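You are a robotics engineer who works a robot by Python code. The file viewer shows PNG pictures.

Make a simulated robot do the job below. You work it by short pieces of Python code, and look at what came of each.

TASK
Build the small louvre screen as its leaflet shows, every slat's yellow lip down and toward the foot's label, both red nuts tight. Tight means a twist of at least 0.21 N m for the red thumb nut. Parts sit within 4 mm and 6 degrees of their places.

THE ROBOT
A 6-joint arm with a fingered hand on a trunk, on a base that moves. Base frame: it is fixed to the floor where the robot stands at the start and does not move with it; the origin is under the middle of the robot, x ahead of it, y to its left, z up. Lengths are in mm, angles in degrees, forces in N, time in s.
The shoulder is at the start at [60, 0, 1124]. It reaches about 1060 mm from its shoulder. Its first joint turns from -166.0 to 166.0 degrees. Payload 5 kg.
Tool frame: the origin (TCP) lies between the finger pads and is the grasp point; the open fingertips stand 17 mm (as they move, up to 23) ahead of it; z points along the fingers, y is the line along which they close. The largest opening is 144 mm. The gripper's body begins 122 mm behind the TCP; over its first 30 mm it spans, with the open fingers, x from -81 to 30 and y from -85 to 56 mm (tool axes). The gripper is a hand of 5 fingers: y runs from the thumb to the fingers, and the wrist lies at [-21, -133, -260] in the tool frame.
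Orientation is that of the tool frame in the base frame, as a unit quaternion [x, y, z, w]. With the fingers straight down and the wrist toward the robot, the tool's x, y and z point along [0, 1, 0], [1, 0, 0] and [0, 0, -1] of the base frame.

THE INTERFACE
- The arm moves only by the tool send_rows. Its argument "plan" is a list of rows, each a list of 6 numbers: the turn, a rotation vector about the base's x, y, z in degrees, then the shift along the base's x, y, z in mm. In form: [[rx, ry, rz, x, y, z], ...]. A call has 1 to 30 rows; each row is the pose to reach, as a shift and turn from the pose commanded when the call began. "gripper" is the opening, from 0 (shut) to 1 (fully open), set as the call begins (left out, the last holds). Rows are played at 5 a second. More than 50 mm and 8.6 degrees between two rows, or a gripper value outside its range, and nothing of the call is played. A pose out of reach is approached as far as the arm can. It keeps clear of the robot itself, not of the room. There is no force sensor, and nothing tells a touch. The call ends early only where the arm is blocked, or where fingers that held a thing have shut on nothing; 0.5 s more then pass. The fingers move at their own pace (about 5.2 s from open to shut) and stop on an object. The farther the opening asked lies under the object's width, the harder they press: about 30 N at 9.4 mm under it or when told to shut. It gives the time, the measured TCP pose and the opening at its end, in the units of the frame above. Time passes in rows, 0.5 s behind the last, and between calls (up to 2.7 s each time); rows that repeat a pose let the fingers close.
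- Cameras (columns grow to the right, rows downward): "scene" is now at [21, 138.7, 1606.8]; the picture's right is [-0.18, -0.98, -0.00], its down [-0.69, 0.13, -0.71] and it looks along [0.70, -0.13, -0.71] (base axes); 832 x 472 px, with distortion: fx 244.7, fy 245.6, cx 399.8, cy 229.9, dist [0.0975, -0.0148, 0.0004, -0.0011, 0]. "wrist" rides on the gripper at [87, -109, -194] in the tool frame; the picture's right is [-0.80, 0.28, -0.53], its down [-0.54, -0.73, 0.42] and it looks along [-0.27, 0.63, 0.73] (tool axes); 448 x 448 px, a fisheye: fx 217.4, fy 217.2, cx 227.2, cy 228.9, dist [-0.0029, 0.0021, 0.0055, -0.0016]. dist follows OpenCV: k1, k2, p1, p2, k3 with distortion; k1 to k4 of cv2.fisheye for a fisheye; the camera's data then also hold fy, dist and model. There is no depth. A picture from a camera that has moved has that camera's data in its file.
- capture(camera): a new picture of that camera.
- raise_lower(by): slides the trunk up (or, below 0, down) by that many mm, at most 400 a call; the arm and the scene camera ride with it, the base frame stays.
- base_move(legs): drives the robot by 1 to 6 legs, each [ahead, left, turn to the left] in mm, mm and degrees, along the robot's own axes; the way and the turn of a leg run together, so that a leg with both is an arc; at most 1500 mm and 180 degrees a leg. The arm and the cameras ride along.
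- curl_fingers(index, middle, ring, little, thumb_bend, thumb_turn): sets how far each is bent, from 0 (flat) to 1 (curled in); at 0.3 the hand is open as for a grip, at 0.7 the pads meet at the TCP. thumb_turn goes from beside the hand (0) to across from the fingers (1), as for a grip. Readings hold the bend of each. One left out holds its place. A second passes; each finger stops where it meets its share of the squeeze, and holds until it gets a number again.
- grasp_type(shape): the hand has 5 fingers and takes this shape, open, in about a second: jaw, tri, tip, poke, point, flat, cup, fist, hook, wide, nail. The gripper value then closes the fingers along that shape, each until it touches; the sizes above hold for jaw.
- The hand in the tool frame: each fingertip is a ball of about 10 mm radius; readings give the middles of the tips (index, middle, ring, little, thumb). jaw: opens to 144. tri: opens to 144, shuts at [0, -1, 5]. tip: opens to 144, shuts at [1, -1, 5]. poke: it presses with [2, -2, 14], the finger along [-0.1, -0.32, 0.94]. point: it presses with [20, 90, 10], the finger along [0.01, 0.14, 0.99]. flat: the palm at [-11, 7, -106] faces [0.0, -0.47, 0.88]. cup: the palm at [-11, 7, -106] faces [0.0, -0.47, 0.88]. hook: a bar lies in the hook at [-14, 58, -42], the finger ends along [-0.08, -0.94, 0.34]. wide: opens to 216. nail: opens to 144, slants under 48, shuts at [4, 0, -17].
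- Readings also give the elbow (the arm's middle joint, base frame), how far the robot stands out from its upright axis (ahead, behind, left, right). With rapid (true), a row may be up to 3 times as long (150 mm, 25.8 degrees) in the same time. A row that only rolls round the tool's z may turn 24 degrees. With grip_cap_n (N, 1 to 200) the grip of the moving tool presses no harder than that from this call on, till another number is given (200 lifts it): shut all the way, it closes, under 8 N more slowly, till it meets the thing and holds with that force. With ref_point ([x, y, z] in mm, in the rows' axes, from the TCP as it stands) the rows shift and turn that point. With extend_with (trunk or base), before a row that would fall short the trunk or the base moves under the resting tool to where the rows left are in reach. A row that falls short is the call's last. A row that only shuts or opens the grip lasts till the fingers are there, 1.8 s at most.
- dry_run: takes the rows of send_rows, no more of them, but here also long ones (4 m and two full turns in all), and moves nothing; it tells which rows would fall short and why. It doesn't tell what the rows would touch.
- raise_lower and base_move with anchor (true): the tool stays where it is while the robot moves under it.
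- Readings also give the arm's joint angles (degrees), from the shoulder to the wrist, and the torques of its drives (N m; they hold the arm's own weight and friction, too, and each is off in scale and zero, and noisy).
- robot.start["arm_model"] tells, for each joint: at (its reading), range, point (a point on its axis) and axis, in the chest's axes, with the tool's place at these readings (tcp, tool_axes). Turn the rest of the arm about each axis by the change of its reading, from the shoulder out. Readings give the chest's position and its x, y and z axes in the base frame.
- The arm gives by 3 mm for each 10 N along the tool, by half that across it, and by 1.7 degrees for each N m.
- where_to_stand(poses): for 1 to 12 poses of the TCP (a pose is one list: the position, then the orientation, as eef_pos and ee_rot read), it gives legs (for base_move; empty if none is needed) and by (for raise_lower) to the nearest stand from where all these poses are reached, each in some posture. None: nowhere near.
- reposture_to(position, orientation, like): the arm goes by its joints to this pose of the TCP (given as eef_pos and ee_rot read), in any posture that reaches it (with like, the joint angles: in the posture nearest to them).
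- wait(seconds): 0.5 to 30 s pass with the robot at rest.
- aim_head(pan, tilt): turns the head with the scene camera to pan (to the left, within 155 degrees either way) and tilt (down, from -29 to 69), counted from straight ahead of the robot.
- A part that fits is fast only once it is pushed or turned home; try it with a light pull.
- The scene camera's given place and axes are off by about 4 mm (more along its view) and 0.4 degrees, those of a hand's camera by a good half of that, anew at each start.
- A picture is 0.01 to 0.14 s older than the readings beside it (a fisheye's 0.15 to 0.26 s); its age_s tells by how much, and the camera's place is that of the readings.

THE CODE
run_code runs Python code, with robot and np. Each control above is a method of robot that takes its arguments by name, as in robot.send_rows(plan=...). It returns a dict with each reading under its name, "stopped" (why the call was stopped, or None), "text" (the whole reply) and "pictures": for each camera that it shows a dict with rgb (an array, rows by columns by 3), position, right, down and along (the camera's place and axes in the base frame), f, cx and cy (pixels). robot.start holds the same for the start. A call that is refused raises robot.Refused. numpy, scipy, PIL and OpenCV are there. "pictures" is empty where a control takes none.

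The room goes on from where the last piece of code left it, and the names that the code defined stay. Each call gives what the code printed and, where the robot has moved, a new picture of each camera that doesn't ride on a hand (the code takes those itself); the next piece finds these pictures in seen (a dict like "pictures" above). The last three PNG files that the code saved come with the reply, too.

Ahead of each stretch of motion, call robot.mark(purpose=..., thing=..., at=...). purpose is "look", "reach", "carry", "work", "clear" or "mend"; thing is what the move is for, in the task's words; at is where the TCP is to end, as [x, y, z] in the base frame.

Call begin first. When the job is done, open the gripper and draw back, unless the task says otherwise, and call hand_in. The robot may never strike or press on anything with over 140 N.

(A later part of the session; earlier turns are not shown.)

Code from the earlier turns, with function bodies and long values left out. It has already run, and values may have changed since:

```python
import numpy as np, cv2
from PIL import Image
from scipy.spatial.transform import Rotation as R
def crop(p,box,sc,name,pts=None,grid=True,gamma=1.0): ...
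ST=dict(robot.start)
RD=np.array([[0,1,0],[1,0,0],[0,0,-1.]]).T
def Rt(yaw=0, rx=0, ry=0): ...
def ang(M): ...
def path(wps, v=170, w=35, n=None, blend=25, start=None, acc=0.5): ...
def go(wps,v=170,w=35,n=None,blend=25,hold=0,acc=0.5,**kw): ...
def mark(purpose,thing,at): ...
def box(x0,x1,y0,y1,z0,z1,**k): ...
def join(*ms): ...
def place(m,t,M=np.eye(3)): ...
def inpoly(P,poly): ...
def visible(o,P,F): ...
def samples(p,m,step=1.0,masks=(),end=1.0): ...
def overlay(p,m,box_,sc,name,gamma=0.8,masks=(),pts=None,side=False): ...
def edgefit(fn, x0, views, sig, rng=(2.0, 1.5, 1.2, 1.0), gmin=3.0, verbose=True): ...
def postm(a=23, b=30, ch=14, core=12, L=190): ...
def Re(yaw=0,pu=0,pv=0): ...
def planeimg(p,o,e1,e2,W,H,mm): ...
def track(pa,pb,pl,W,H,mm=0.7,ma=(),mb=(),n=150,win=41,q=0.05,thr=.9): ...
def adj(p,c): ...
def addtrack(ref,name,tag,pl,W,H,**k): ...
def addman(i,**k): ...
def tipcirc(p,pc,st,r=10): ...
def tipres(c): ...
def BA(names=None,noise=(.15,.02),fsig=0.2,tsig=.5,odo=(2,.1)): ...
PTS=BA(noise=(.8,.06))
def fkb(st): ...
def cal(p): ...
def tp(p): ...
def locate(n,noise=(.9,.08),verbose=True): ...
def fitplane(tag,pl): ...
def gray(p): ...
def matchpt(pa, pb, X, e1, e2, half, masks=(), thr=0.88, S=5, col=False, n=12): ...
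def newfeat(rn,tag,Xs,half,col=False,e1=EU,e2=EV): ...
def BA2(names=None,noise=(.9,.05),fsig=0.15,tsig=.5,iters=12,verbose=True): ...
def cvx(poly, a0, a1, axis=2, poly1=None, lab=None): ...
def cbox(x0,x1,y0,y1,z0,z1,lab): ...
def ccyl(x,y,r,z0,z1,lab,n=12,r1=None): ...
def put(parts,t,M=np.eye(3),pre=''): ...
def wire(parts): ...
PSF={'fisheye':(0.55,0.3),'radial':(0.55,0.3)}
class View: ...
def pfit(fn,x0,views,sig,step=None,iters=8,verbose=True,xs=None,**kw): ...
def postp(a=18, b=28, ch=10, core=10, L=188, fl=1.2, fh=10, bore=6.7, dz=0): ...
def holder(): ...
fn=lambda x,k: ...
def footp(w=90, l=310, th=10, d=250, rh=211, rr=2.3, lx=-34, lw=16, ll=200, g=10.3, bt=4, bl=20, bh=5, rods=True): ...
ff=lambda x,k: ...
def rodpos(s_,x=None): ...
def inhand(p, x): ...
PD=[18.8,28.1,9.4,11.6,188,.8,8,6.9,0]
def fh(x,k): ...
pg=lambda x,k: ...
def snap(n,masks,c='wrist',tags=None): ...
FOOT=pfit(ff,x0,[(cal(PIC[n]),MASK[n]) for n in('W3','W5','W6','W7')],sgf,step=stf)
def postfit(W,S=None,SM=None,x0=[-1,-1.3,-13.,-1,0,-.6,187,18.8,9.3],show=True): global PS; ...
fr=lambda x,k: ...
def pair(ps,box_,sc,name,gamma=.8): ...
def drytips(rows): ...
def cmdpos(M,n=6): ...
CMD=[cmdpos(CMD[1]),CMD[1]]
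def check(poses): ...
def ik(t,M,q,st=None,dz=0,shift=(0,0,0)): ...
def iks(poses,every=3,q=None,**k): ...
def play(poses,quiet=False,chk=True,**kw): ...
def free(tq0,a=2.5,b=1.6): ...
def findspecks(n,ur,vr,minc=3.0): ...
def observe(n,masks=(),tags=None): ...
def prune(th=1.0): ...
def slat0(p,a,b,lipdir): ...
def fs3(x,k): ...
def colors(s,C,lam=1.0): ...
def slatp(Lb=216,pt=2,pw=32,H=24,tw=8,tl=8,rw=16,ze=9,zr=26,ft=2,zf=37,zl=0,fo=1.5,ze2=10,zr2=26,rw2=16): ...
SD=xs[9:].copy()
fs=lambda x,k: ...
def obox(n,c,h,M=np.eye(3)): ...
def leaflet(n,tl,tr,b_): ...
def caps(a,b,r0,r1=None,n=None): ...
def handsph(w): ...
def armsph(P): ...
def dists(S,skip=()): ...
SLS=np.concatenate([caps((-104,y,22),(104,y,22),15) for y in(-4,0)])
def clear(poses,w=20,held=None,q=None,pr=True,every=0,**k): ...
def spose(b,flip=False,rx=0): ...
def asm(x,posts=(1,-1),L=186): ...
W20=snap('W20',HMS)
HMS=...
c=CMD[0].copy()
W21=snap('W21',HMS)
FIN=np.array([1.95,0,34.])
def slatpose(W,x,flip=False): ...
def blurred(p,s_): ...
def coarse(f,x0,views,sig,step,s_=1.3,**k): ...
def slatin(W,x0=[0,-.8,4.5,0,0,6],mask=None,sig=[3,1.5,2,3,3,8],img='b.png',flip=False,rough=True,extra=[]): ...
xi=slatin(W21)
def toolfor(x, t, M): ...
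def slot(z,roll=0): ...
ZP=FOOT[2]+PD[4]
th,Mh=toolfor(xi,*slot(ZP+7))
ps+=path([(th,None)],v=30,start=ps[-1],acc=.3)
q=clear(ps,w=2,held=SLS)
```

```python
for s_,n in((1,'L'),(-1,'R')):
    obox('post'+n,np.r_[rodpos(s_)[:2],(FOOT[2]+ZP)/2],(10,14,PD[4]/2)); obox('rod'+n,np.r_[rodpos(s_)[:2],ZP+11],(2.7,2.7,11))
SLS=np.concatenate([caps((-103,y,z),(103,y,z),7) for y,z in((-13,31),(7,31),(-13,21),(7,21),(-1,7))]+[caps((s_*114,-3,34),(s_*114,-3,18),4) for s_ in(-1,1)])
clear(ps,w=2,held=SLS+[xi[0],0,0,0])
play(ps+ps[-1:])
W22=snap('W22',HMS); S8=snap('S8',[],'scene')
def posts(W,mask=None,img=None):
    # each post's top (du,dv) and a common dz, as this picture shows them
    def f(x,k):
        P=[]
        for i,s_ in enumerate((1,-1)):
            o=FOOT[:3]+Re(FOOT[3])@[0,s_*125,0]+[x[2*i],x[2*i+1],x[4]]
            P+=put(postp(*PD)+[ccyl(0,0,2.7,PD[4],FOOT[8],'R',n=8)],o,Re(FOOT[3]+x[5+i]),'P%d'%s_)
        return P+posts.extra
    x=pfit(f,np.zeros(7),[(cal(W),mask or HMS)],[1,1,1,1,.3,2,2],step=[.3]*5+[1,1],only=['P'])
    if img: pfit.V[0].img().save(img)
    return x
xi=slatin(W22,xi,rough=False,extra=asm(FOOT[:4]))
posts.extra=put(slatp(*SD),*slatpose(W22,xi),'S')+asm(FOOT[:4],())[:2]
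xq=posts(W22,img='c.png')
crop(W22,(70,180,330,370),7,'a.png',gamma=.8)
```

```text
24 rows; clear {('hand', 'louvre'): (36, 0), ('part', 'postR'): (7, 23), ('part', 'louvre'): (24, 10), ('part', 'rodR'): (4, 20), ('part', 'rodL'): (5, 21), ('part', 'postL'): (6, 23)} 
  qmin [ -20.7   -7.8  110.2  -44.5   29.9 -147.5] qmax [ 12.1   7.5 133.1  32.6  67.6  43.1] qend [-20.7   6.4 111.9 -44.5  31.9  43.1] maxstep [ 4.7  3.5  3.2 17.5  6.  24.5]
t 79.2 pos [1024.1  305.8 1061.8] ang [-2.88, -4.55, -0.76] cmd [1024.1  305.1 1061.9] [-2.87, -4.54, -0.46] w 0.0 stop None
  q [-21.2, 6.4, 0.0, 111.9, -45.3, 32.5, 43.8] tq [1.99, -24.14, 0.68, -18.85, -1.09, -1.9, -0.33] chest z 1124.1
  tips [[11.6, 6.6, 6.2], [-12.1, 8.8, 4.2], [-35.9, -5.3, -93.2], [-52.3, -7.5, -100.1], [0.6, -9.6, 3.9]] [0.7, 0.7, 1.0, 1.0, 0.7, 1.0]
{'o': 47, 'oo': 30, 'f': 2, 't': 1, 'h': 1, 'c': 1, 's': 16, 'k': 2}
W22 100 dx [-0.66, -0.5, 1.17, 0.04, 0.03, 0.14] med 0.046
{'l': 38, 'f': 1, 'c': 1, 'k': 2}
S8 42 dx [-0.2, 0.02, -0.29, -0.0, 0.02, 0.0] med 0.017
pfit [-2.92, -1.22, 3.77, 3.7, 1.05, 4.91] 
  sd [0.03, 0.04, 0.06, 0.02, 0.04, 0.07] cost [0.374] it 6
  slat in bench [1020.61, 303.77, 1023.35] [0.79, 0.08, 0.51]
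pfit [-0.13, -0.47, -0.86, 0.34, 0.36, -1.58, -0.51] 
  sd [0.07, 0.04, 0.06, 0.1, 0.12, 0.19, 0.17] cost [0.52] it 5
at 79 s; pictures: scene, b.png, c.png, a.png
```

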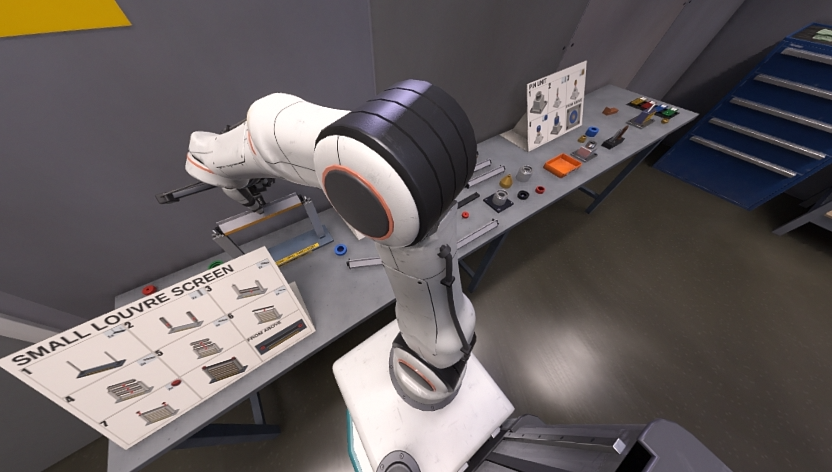

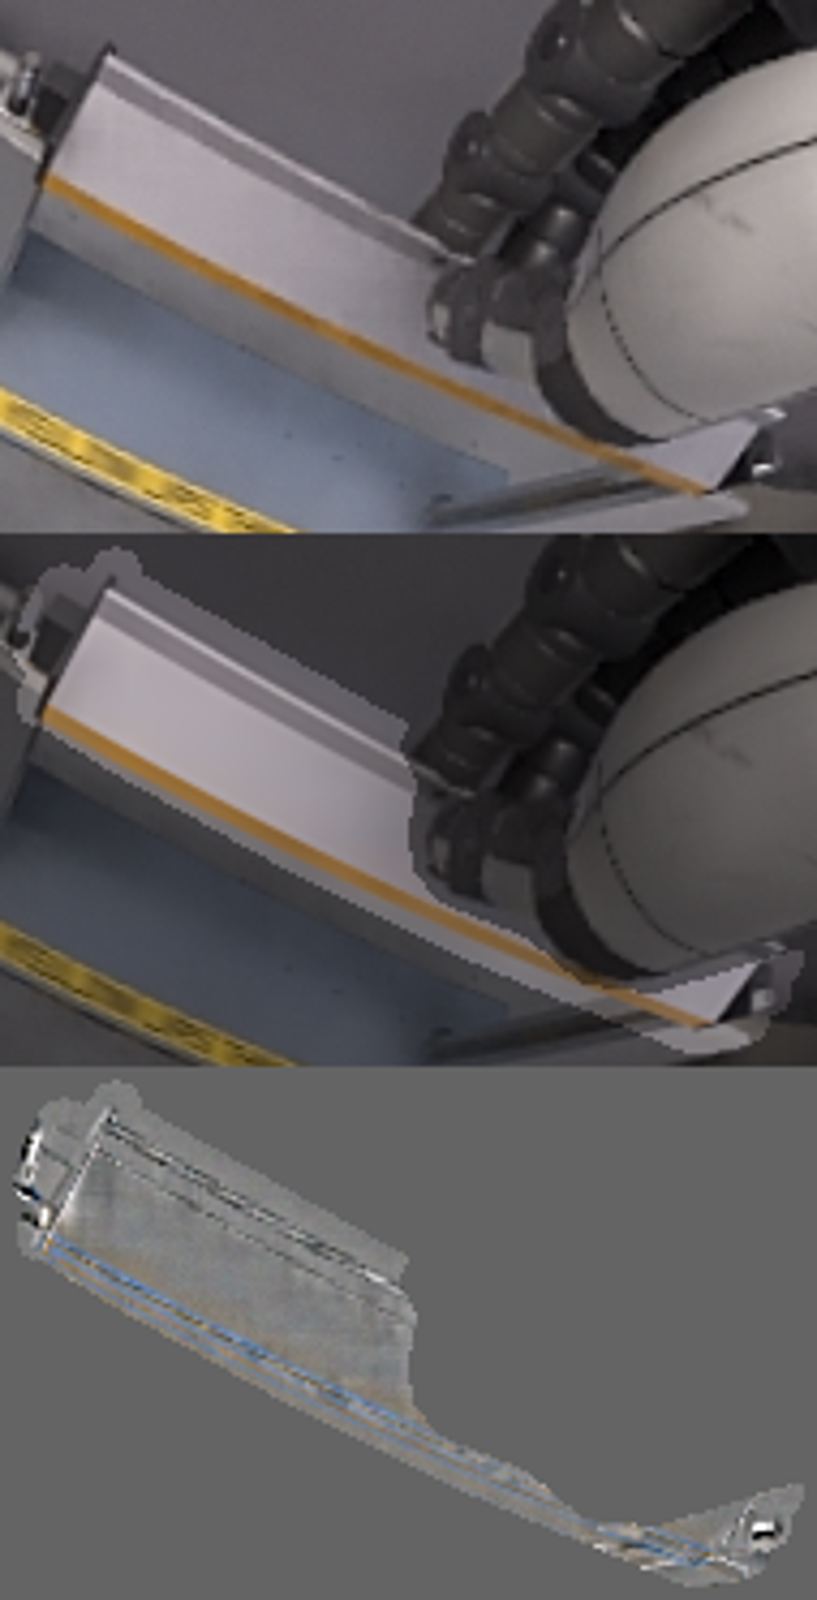

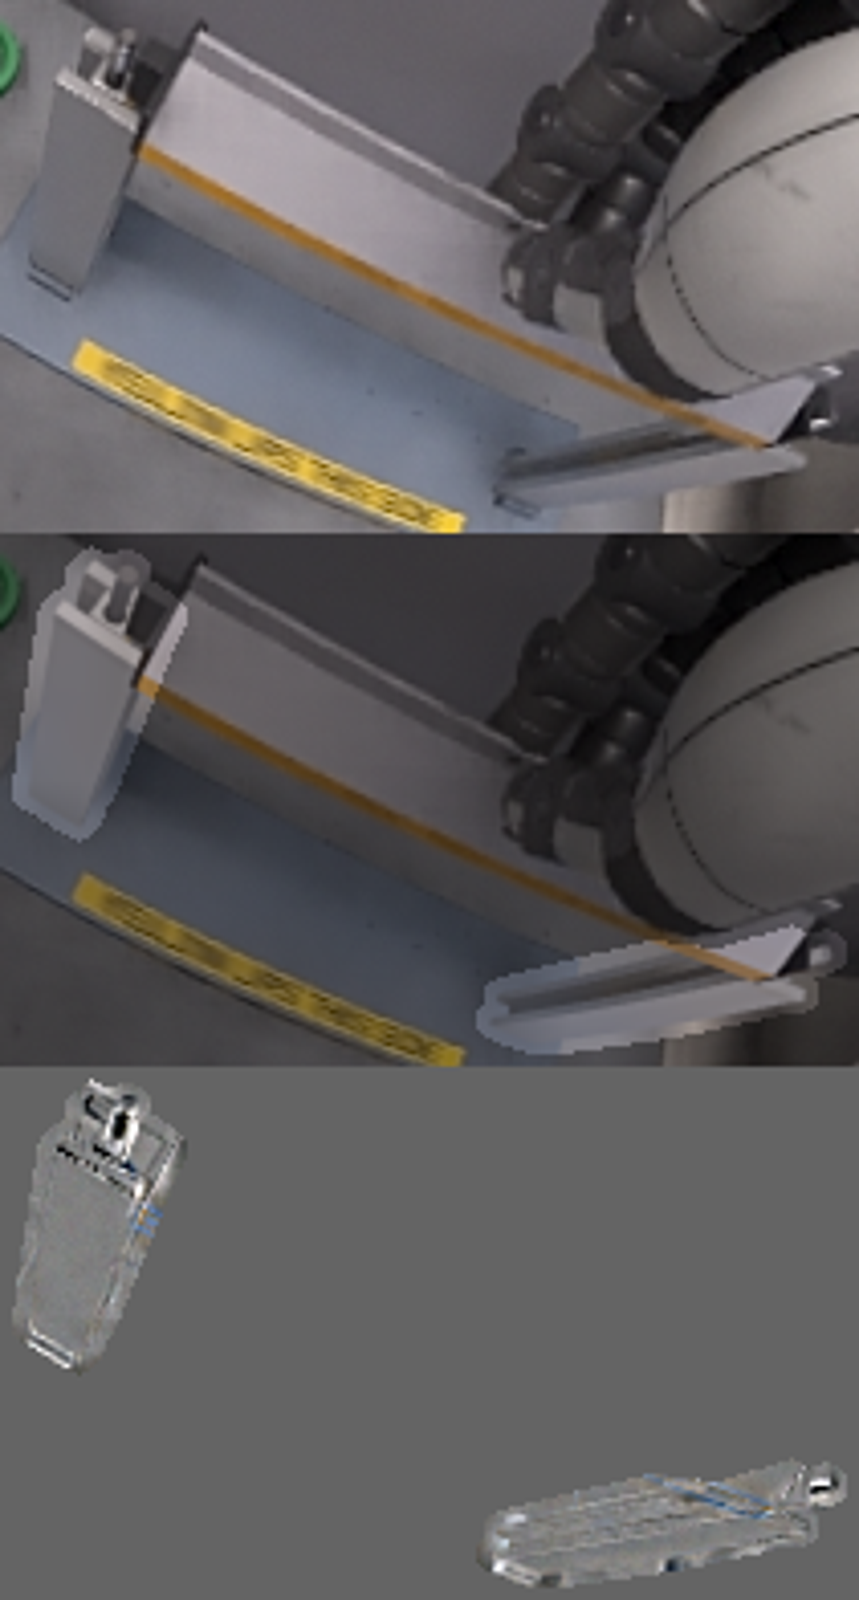

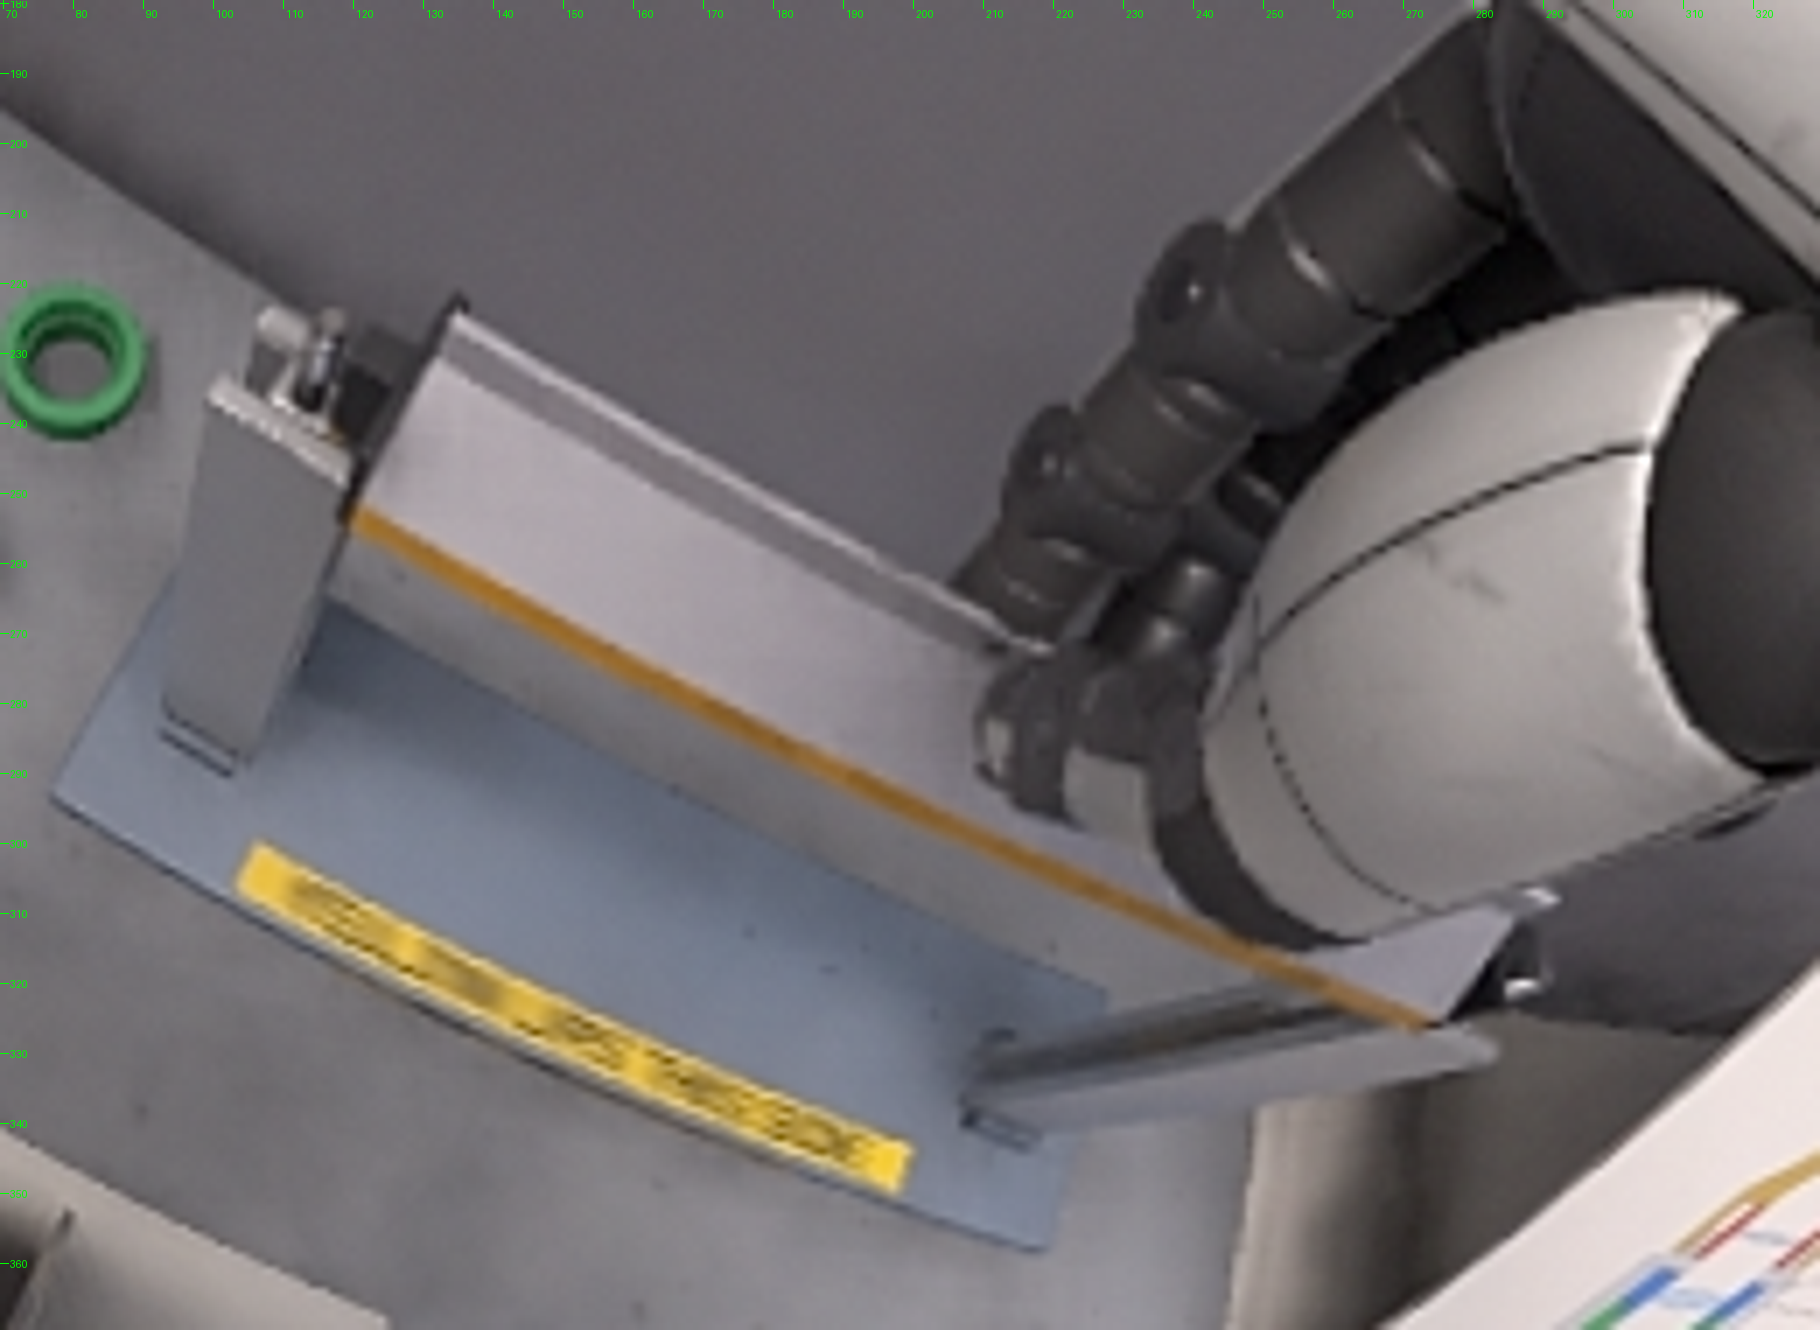

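```python
def corrected(W,x,t,M):
    # command that brings the held slat from where picture W shows it to (t,M)
    tt,MM=toolfor(x,t,M); ta,Ma=tp(W); c=W['cmd']; return c[0]+(tt-ta),MM@Ma.T@c[1]
def target(z,xq,roll=0,dyaw=0):
    t,M=slot(z,roll); d=np.degrees((xq[2]-xq[0])/250)+dyaw
    return t+[(xq[0]+xq[2])/2,(xq[1]+xq[3])/2,0],Re(d)@M
tq0=np.array(ST['joint torques'])
a=corrected(W22,xi,*target(ZP+3.5,xq,0,-.2)); b=corrected(W22,xi,*target(ZP-6,xq,0,-.2))
go([a,b],v=12,w=4,blend=0,acc=.25)
free(tq0)
W23=snap('W23',HMS); xi2=slatin(W23,xi,rough=False,extra=asm(FOOT[:4]))
crop(W23,(70,180,330,370),7,'a.png',gamma=.8)
```

```text
t 81.3 pos [1023.9  303.6 1049.8] ang [-4.44, -5.07, -0.78] cmd [1023.7  303.8 1050. ] [-4.61, -5.06, -0.51] w 0.0 stop None
  q [-21.6, 6.9, 0.0, 113.2, -49.8, 31.8, 50.1] tq [1.68, -23.2, 0.25, -17.87, -1.14, -1.28, -0.13] chest z 1124.1
  tips [[11.6, 6.6, 6.2], [-12.1, 8.8, 4.2], [-35.9, -5.3, -93.2], [-52.3, -7.5, -100.1], [0.6, -9.6, 3.9]] [0.7, 0.7, 1.0, 1.0, 0.7, 1.0]
  dtq [-0.31, 0.94, -0.43, 0.98, -0.05, 0.62, 0.2]
{'o': 42, 'oo': 19, 'f': 2, 't': 1, 'h': 1, 'c': 1, 's': 13, 'k': 2}
W23 81 dx [-1.63, -0.1, 0.87, 0.06, -0.01, 0.03] med 0.049
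pfit [-3.32, -1.69, 3.07, 4.4, -1.2, 6.06] 
  sd [0.03, 0.04, 0.06, 0.01, 0.03, 0.07] cost [0.44] it 11
  slat in bench [1019.16, 299.56, 1013.42] [-0.21, -2.3, 1.06]
at 81 s; pictures: scene, b.png, a.png
```

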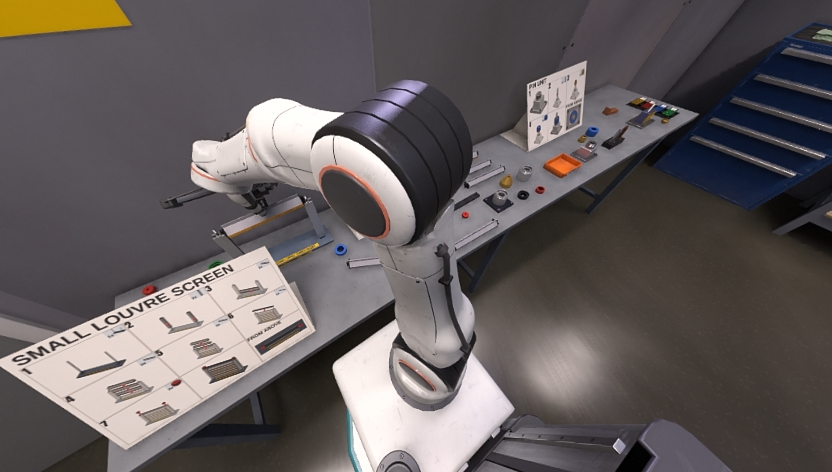

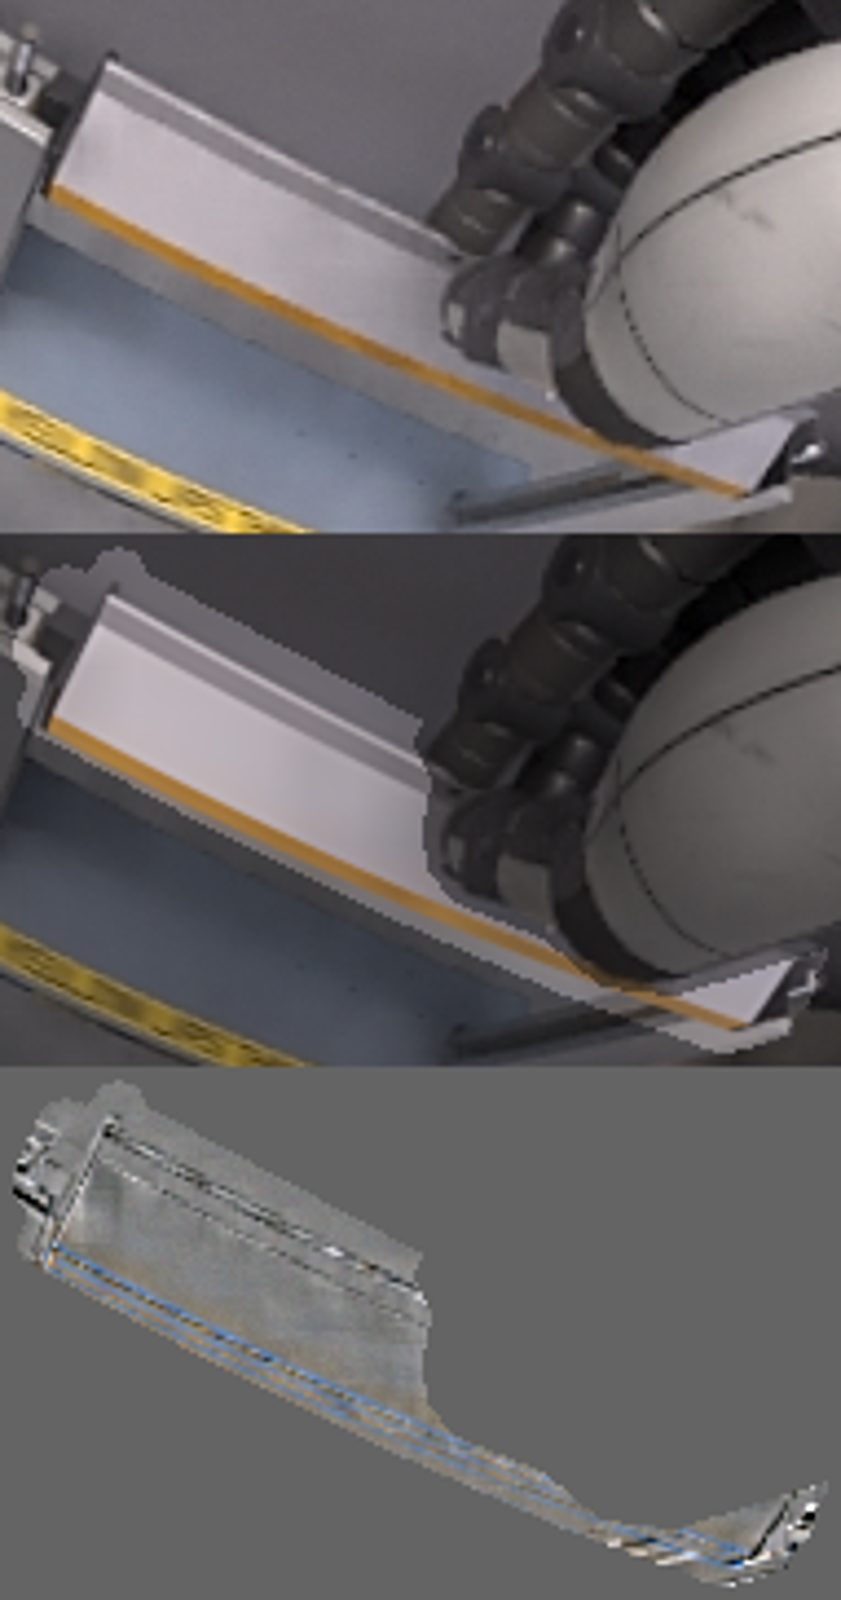

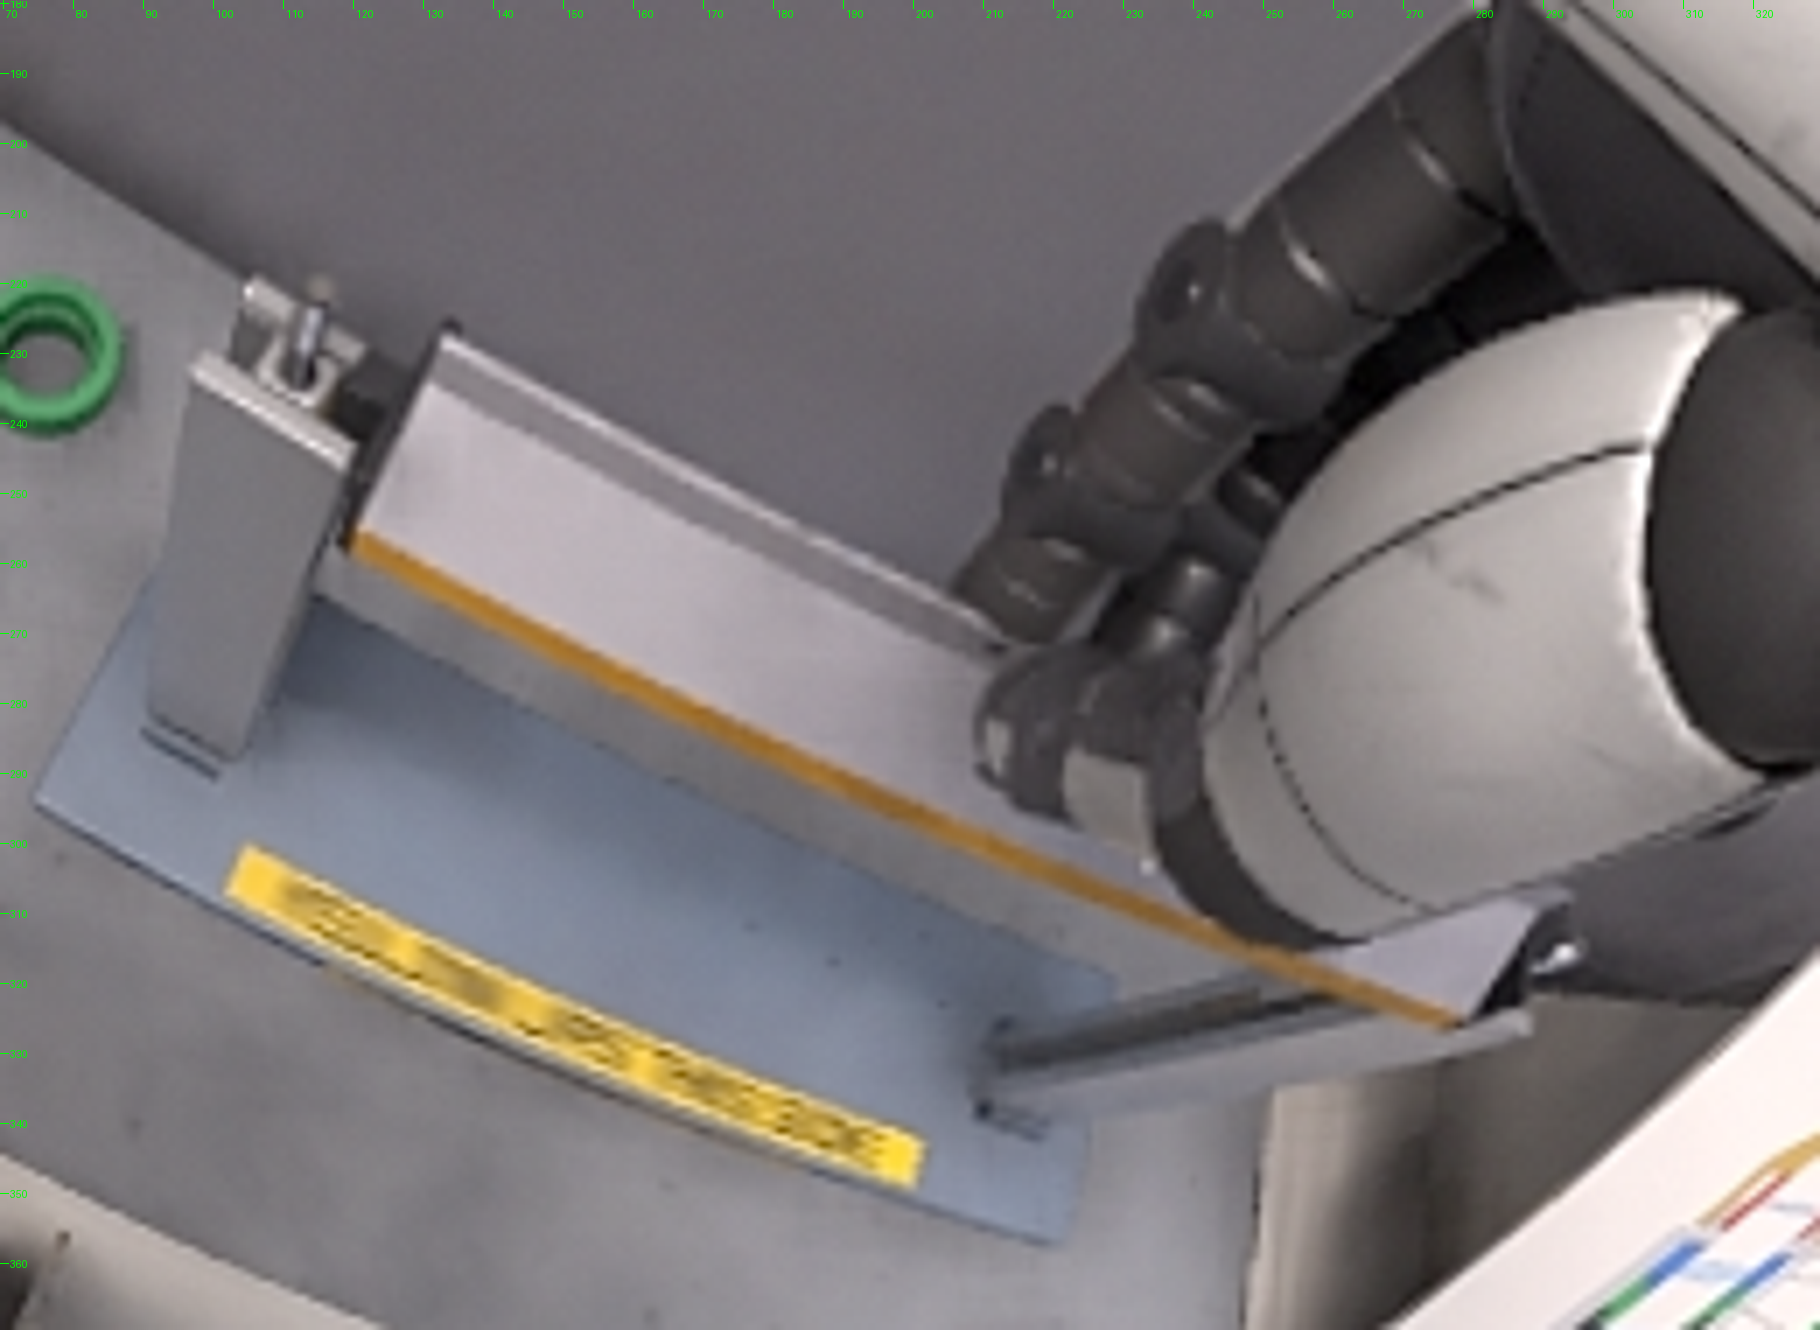

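```python
print(tp(W23)[0]-CMD[0],tp(W22)[0]-W22['cmd'][0])
c=CMD[0].copy()
go([(c+[1.0,2.8,0],None),(c+[1.0,2.8,-4],None)],v=7,blend=0,acc=.2,hold=1)
free(tq0)
W24=snap('W24',HMS); xi3=slatin(W24,(xi+xi2)/2,extra=asm(FOOT[:4]),rough=False); print(tp(W24)[0]-CMD[0])
crop(W24,(70,180,330,370),7,'a.png',gamma=.8)
```

```text
[-0.3  0.4  0.5] [-0.1  1.6 -0.8]
t 82.9 pos [1024.4  307.  1044.8] ang [-4.44, -5.04, -0.62] cmd [1024.7  306.6 1046. ] [-4.61, -5.06, -0.51] w 0.0 stop None
  q [-21.7, 7.5, 0.0, 113.1, -50.2, 31.2, 51.1] tq [2.04, -23.84, 0.15, -18.6, -1.4, -1.74, -0.2] chest z 1124.1
  tips [[11.6, 6.6, 6.2], [-12.1, 8.8, 4.2], [-35.9, -5.3, -93.2], [-52.3, -7.5, -100.1], [0.6, -9.6, 3.9]] [0.7, 0.7, 1.0, 1.0, 0.7, 1.0]
  dtq [0.05, 0.3, -0.53, 0.25, -0.31, 0.16, 0.13]
{'o': 43, 'oo': 27, 'f': 2, 't': 1, 'h': 1, 'c': 1, 's': 15, 'k': 2}
W24 92 dx [-0.91, -0.5, -0.22, -0.01, 0.13, 0.04] med 0.039
pfit [-2.78, -0.85, 4.26, 4.07, 0.79, 6.55] 
  sd [0.03, 0.04, 0.07, 0.02, 0.04, 0.07] cost [0.403] it 6
  slat in bench [1021.25, 302.64, 1007.96] [-0.45, -0.09, 1.63]
[ 0.2 -1.1  0.2]
at 83 s; pictures: scene, b.png, a.png
```

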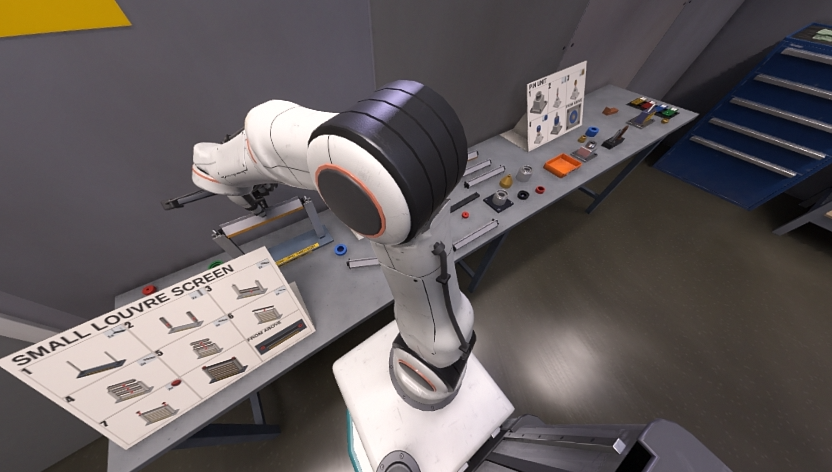

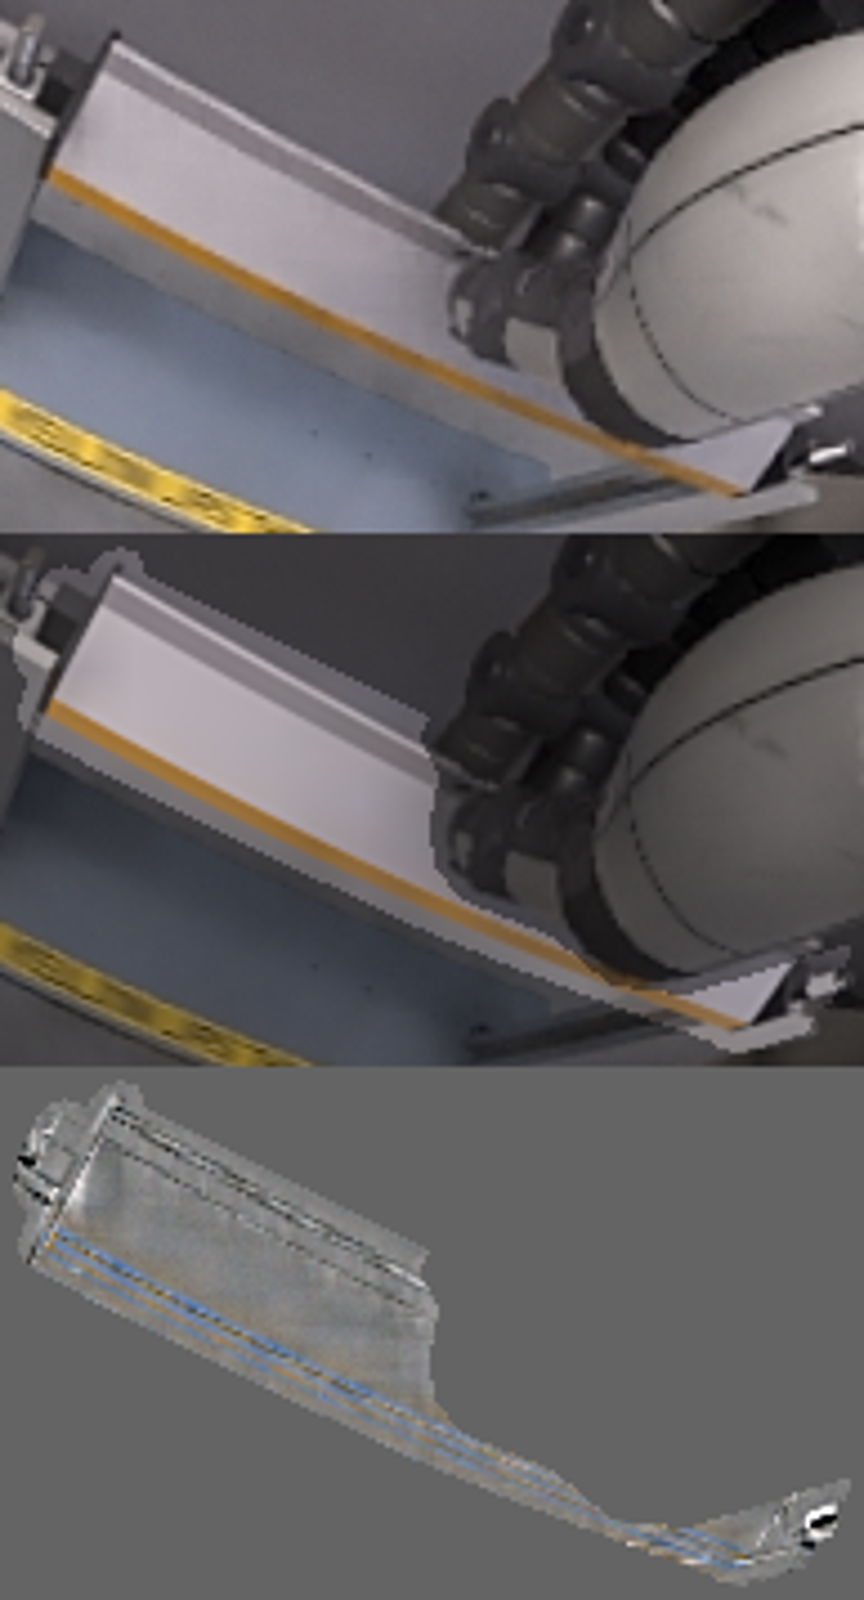

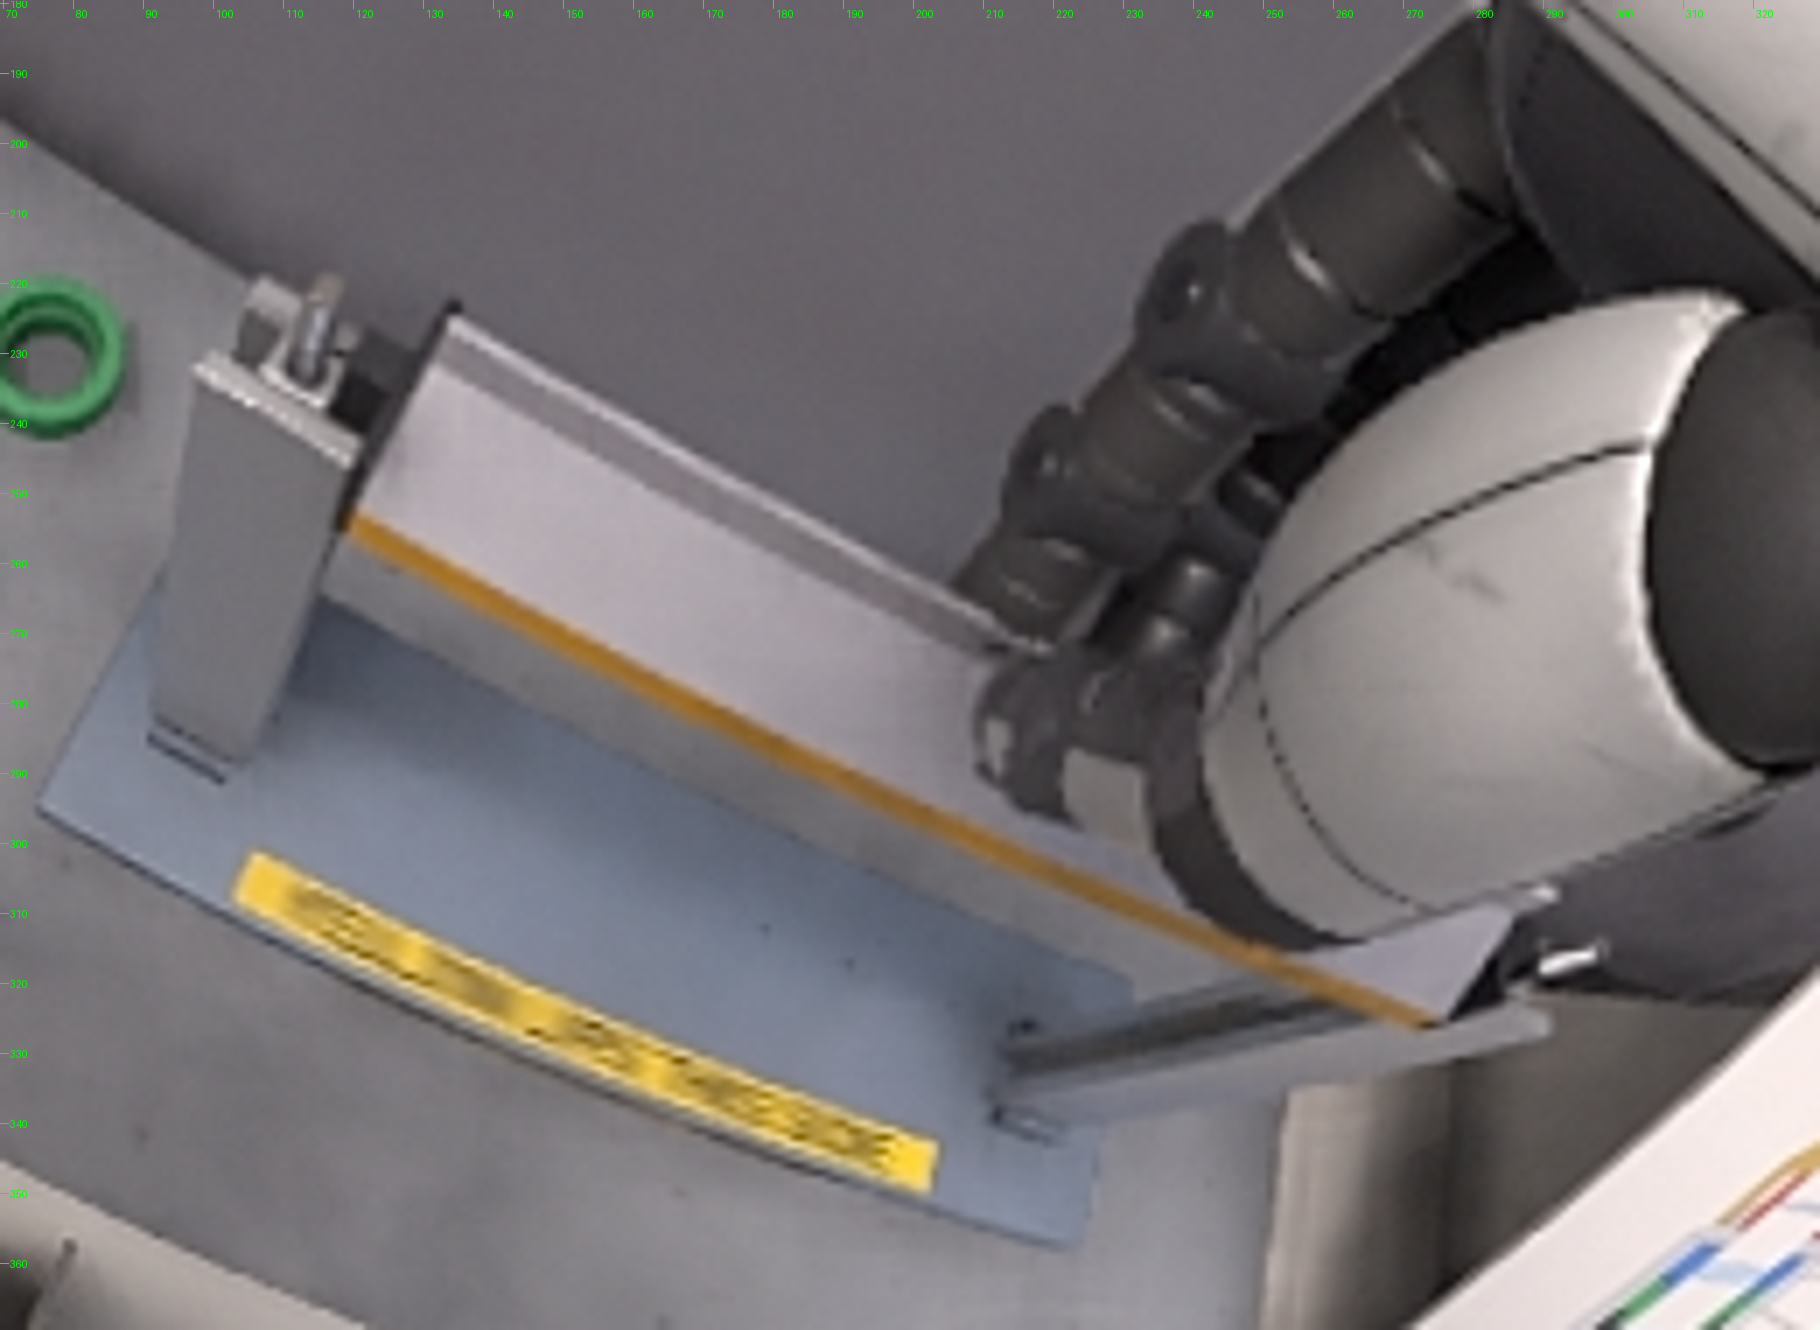

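```python
def slidepath(W,x,zend,roll0,roll1,z1=984,z2=None,v=110):
    z2=zend+25 if z2 is None else z2
    wps=[corrected(W,x,*target(z1,xq*(z1-FOOT[2])/186,roll0)),corrected(W,x,*target(z2,xq*(z2-FOOT[2])/186,roll1)),corrected(W,x,*target(zend,xq*(zend-FOOT[2])/186,roll1))]
    for t,M in wps: print(t,ang(M))
    return path(wps,v=v,blend=10)
print(xq)
for r1 in (8,9,10):
    ps=slidepath(W24,xi3,FOOT[2]+2,2.5,r1)
    clear(ps,w=14)
```

```text
[-0.1 -0.5 -0.9  0.3  0.4 -1.6 -0.5]
[1024.1  306.3 1022. ] [-4.9 -4.2 -0.5]
[1026.9  306.4  896.7] [-4.8  1.3 -0.9]
[1027.   306.4  871.7] [-4.7  1.3 -0.9]
11 rows; clear {('hand', 'postR'): (35, 4), ('arm', 'louvre'): (21, 10), ('hand', 'table'): (36, 10)} 
  qmin [-21.5   7.9 113.3 -69.2  19.2  51.8] qmax [-20.1  26.3 114.3 -50.5  30.7  79.1] qend [-20.1  26.3 113.5 -69.2  19.2  79.1] maxstep [0.2 2.5 0.4 3.8 1.5 4.5]
[1024.1  306.3 1022. ] [-4.9 -4.2 -0.5]
[1027.4  306.4  896.6] [-4.8  2.3 -1. ]
[1027.4  306.4  871.6] [-4.7  2.3 -1. ]
11 rows; clear {('hand', 'postR'): (35, 4), ('arm', 'louvre'): (25, 10), ('hand', 'table'): (36, 10)} 
  qmin [-21.5   7.9 112.4 -64.1  19.7  51.8] qmax [-19.9  26.7 114.  -50.5  30.7  73.6] qend [-19.9  26.7 112.5 -64.1  19.7  73.6] maxstep [0.2 2.6 0.6 3.5 1.4 4.1]
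[1024.1  306.3 1022. ] [-4.9 -4.2 -0.5]
[1027.8  306.4  896.5] [-4.8  3.3 -1. ]
[1027.9  306.4  871.5] [-4.7  3.3 -1. ]
11 rows; clear {('hand', 'postR'): (35, 4), ('hand', 'wall'): (40, 10), ('hand', 'table'): (35, 10), ('arm', 'louvre'): (30, 10)} 
  qmin [-21.5   7.9 111.4 -59.3  20.3  51.8] qmax [-19.7  27.  113.9 -50.5  30.7  68.4] qend [-19.7  27.  111.6 -59.3  20.3  68.4] maxstep [0.3 2.6 0.7 3.1 1.3 3.8]
at 83 s; pictures: none, as the robot has not moved
```

```python
ps=slidepath(W24,xi3,FOOT[2]-0.3,2.5,8,v=80)
mark('carry','first slat',ps[-1][0])
play(ps+[ps[-1]])
print(ST['joint torques'],ST['fingertips'])
W25=snap('W25',HMS)
xi4=slatin(W25,xi3*[1,1,1,1,1,.3],rough=False,extra=asm(FOOT[:4]))
Image.fromarray(W25['rgb']).resize((896,896),Image.BICUBIC).save('a.png')
```

```text
[1024.1  306.3 1022. ] [-4.9 -4.2 -0.5]
[1026.9  306.4  894.4] [-4.8  1.3 -0.9]
[1027.   306.4  869.4] [-4.7  1.3 -0.9]
t 86.0 pos [1027.4  305.8  874.1] ang [-4.64, 1.17, -0.86] cmd [1027.   306.4  869.4] [-4.74, 1.31, -0.88] w 0.0 stop None
  q [-20.4, 26.2, 0.0, 113.5, -69.5, 19.6, 79.3] tq [1.05, -22.44, 0.47, -14.24, -0.65, -1.03, -0.16] chest z 1122.9
  tips [[11.7, 5.1, 5.0], [-11.2, 7.4, 4.9], [-35.9, -5.3, -93.2], [-52.3, -7.5, -100.1], [1.3, -12.6, 4.5]] [0.71, 0.71, 1.0, 1.0, 0.7, 1.0]
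[1.05, -22.44, 0.47, -14.24, -0.65, -1.03, -0.16] [[11.7, 5.1, 5.0], [-11.2, 7.4, 4.9], [-35.9, -5.3, -93.2], [-52.3, -7.5, -100.1], [1.3, -12.6, 4.5]]
{'f': 2, 't': 1, 'h': 1, 's': 12, 'k': 1}
W25 17 dx [-1.61, -0.51, 2.11, -0.02, -0.03, 0.03] med 0.13
pfit [-2.45, -1.2, 3.82, 4.07, 0.84, -0.79] 
  sd [0.04, 0.06, 0.08, 0.02, 0.05, 0.08] cost [0.763] it 5
  slat in bench [1023.92, 303.88, 836.2] [-0.6, -0.02, 0.34]
at 86 s; pictures: scene, b.png, a.png
```

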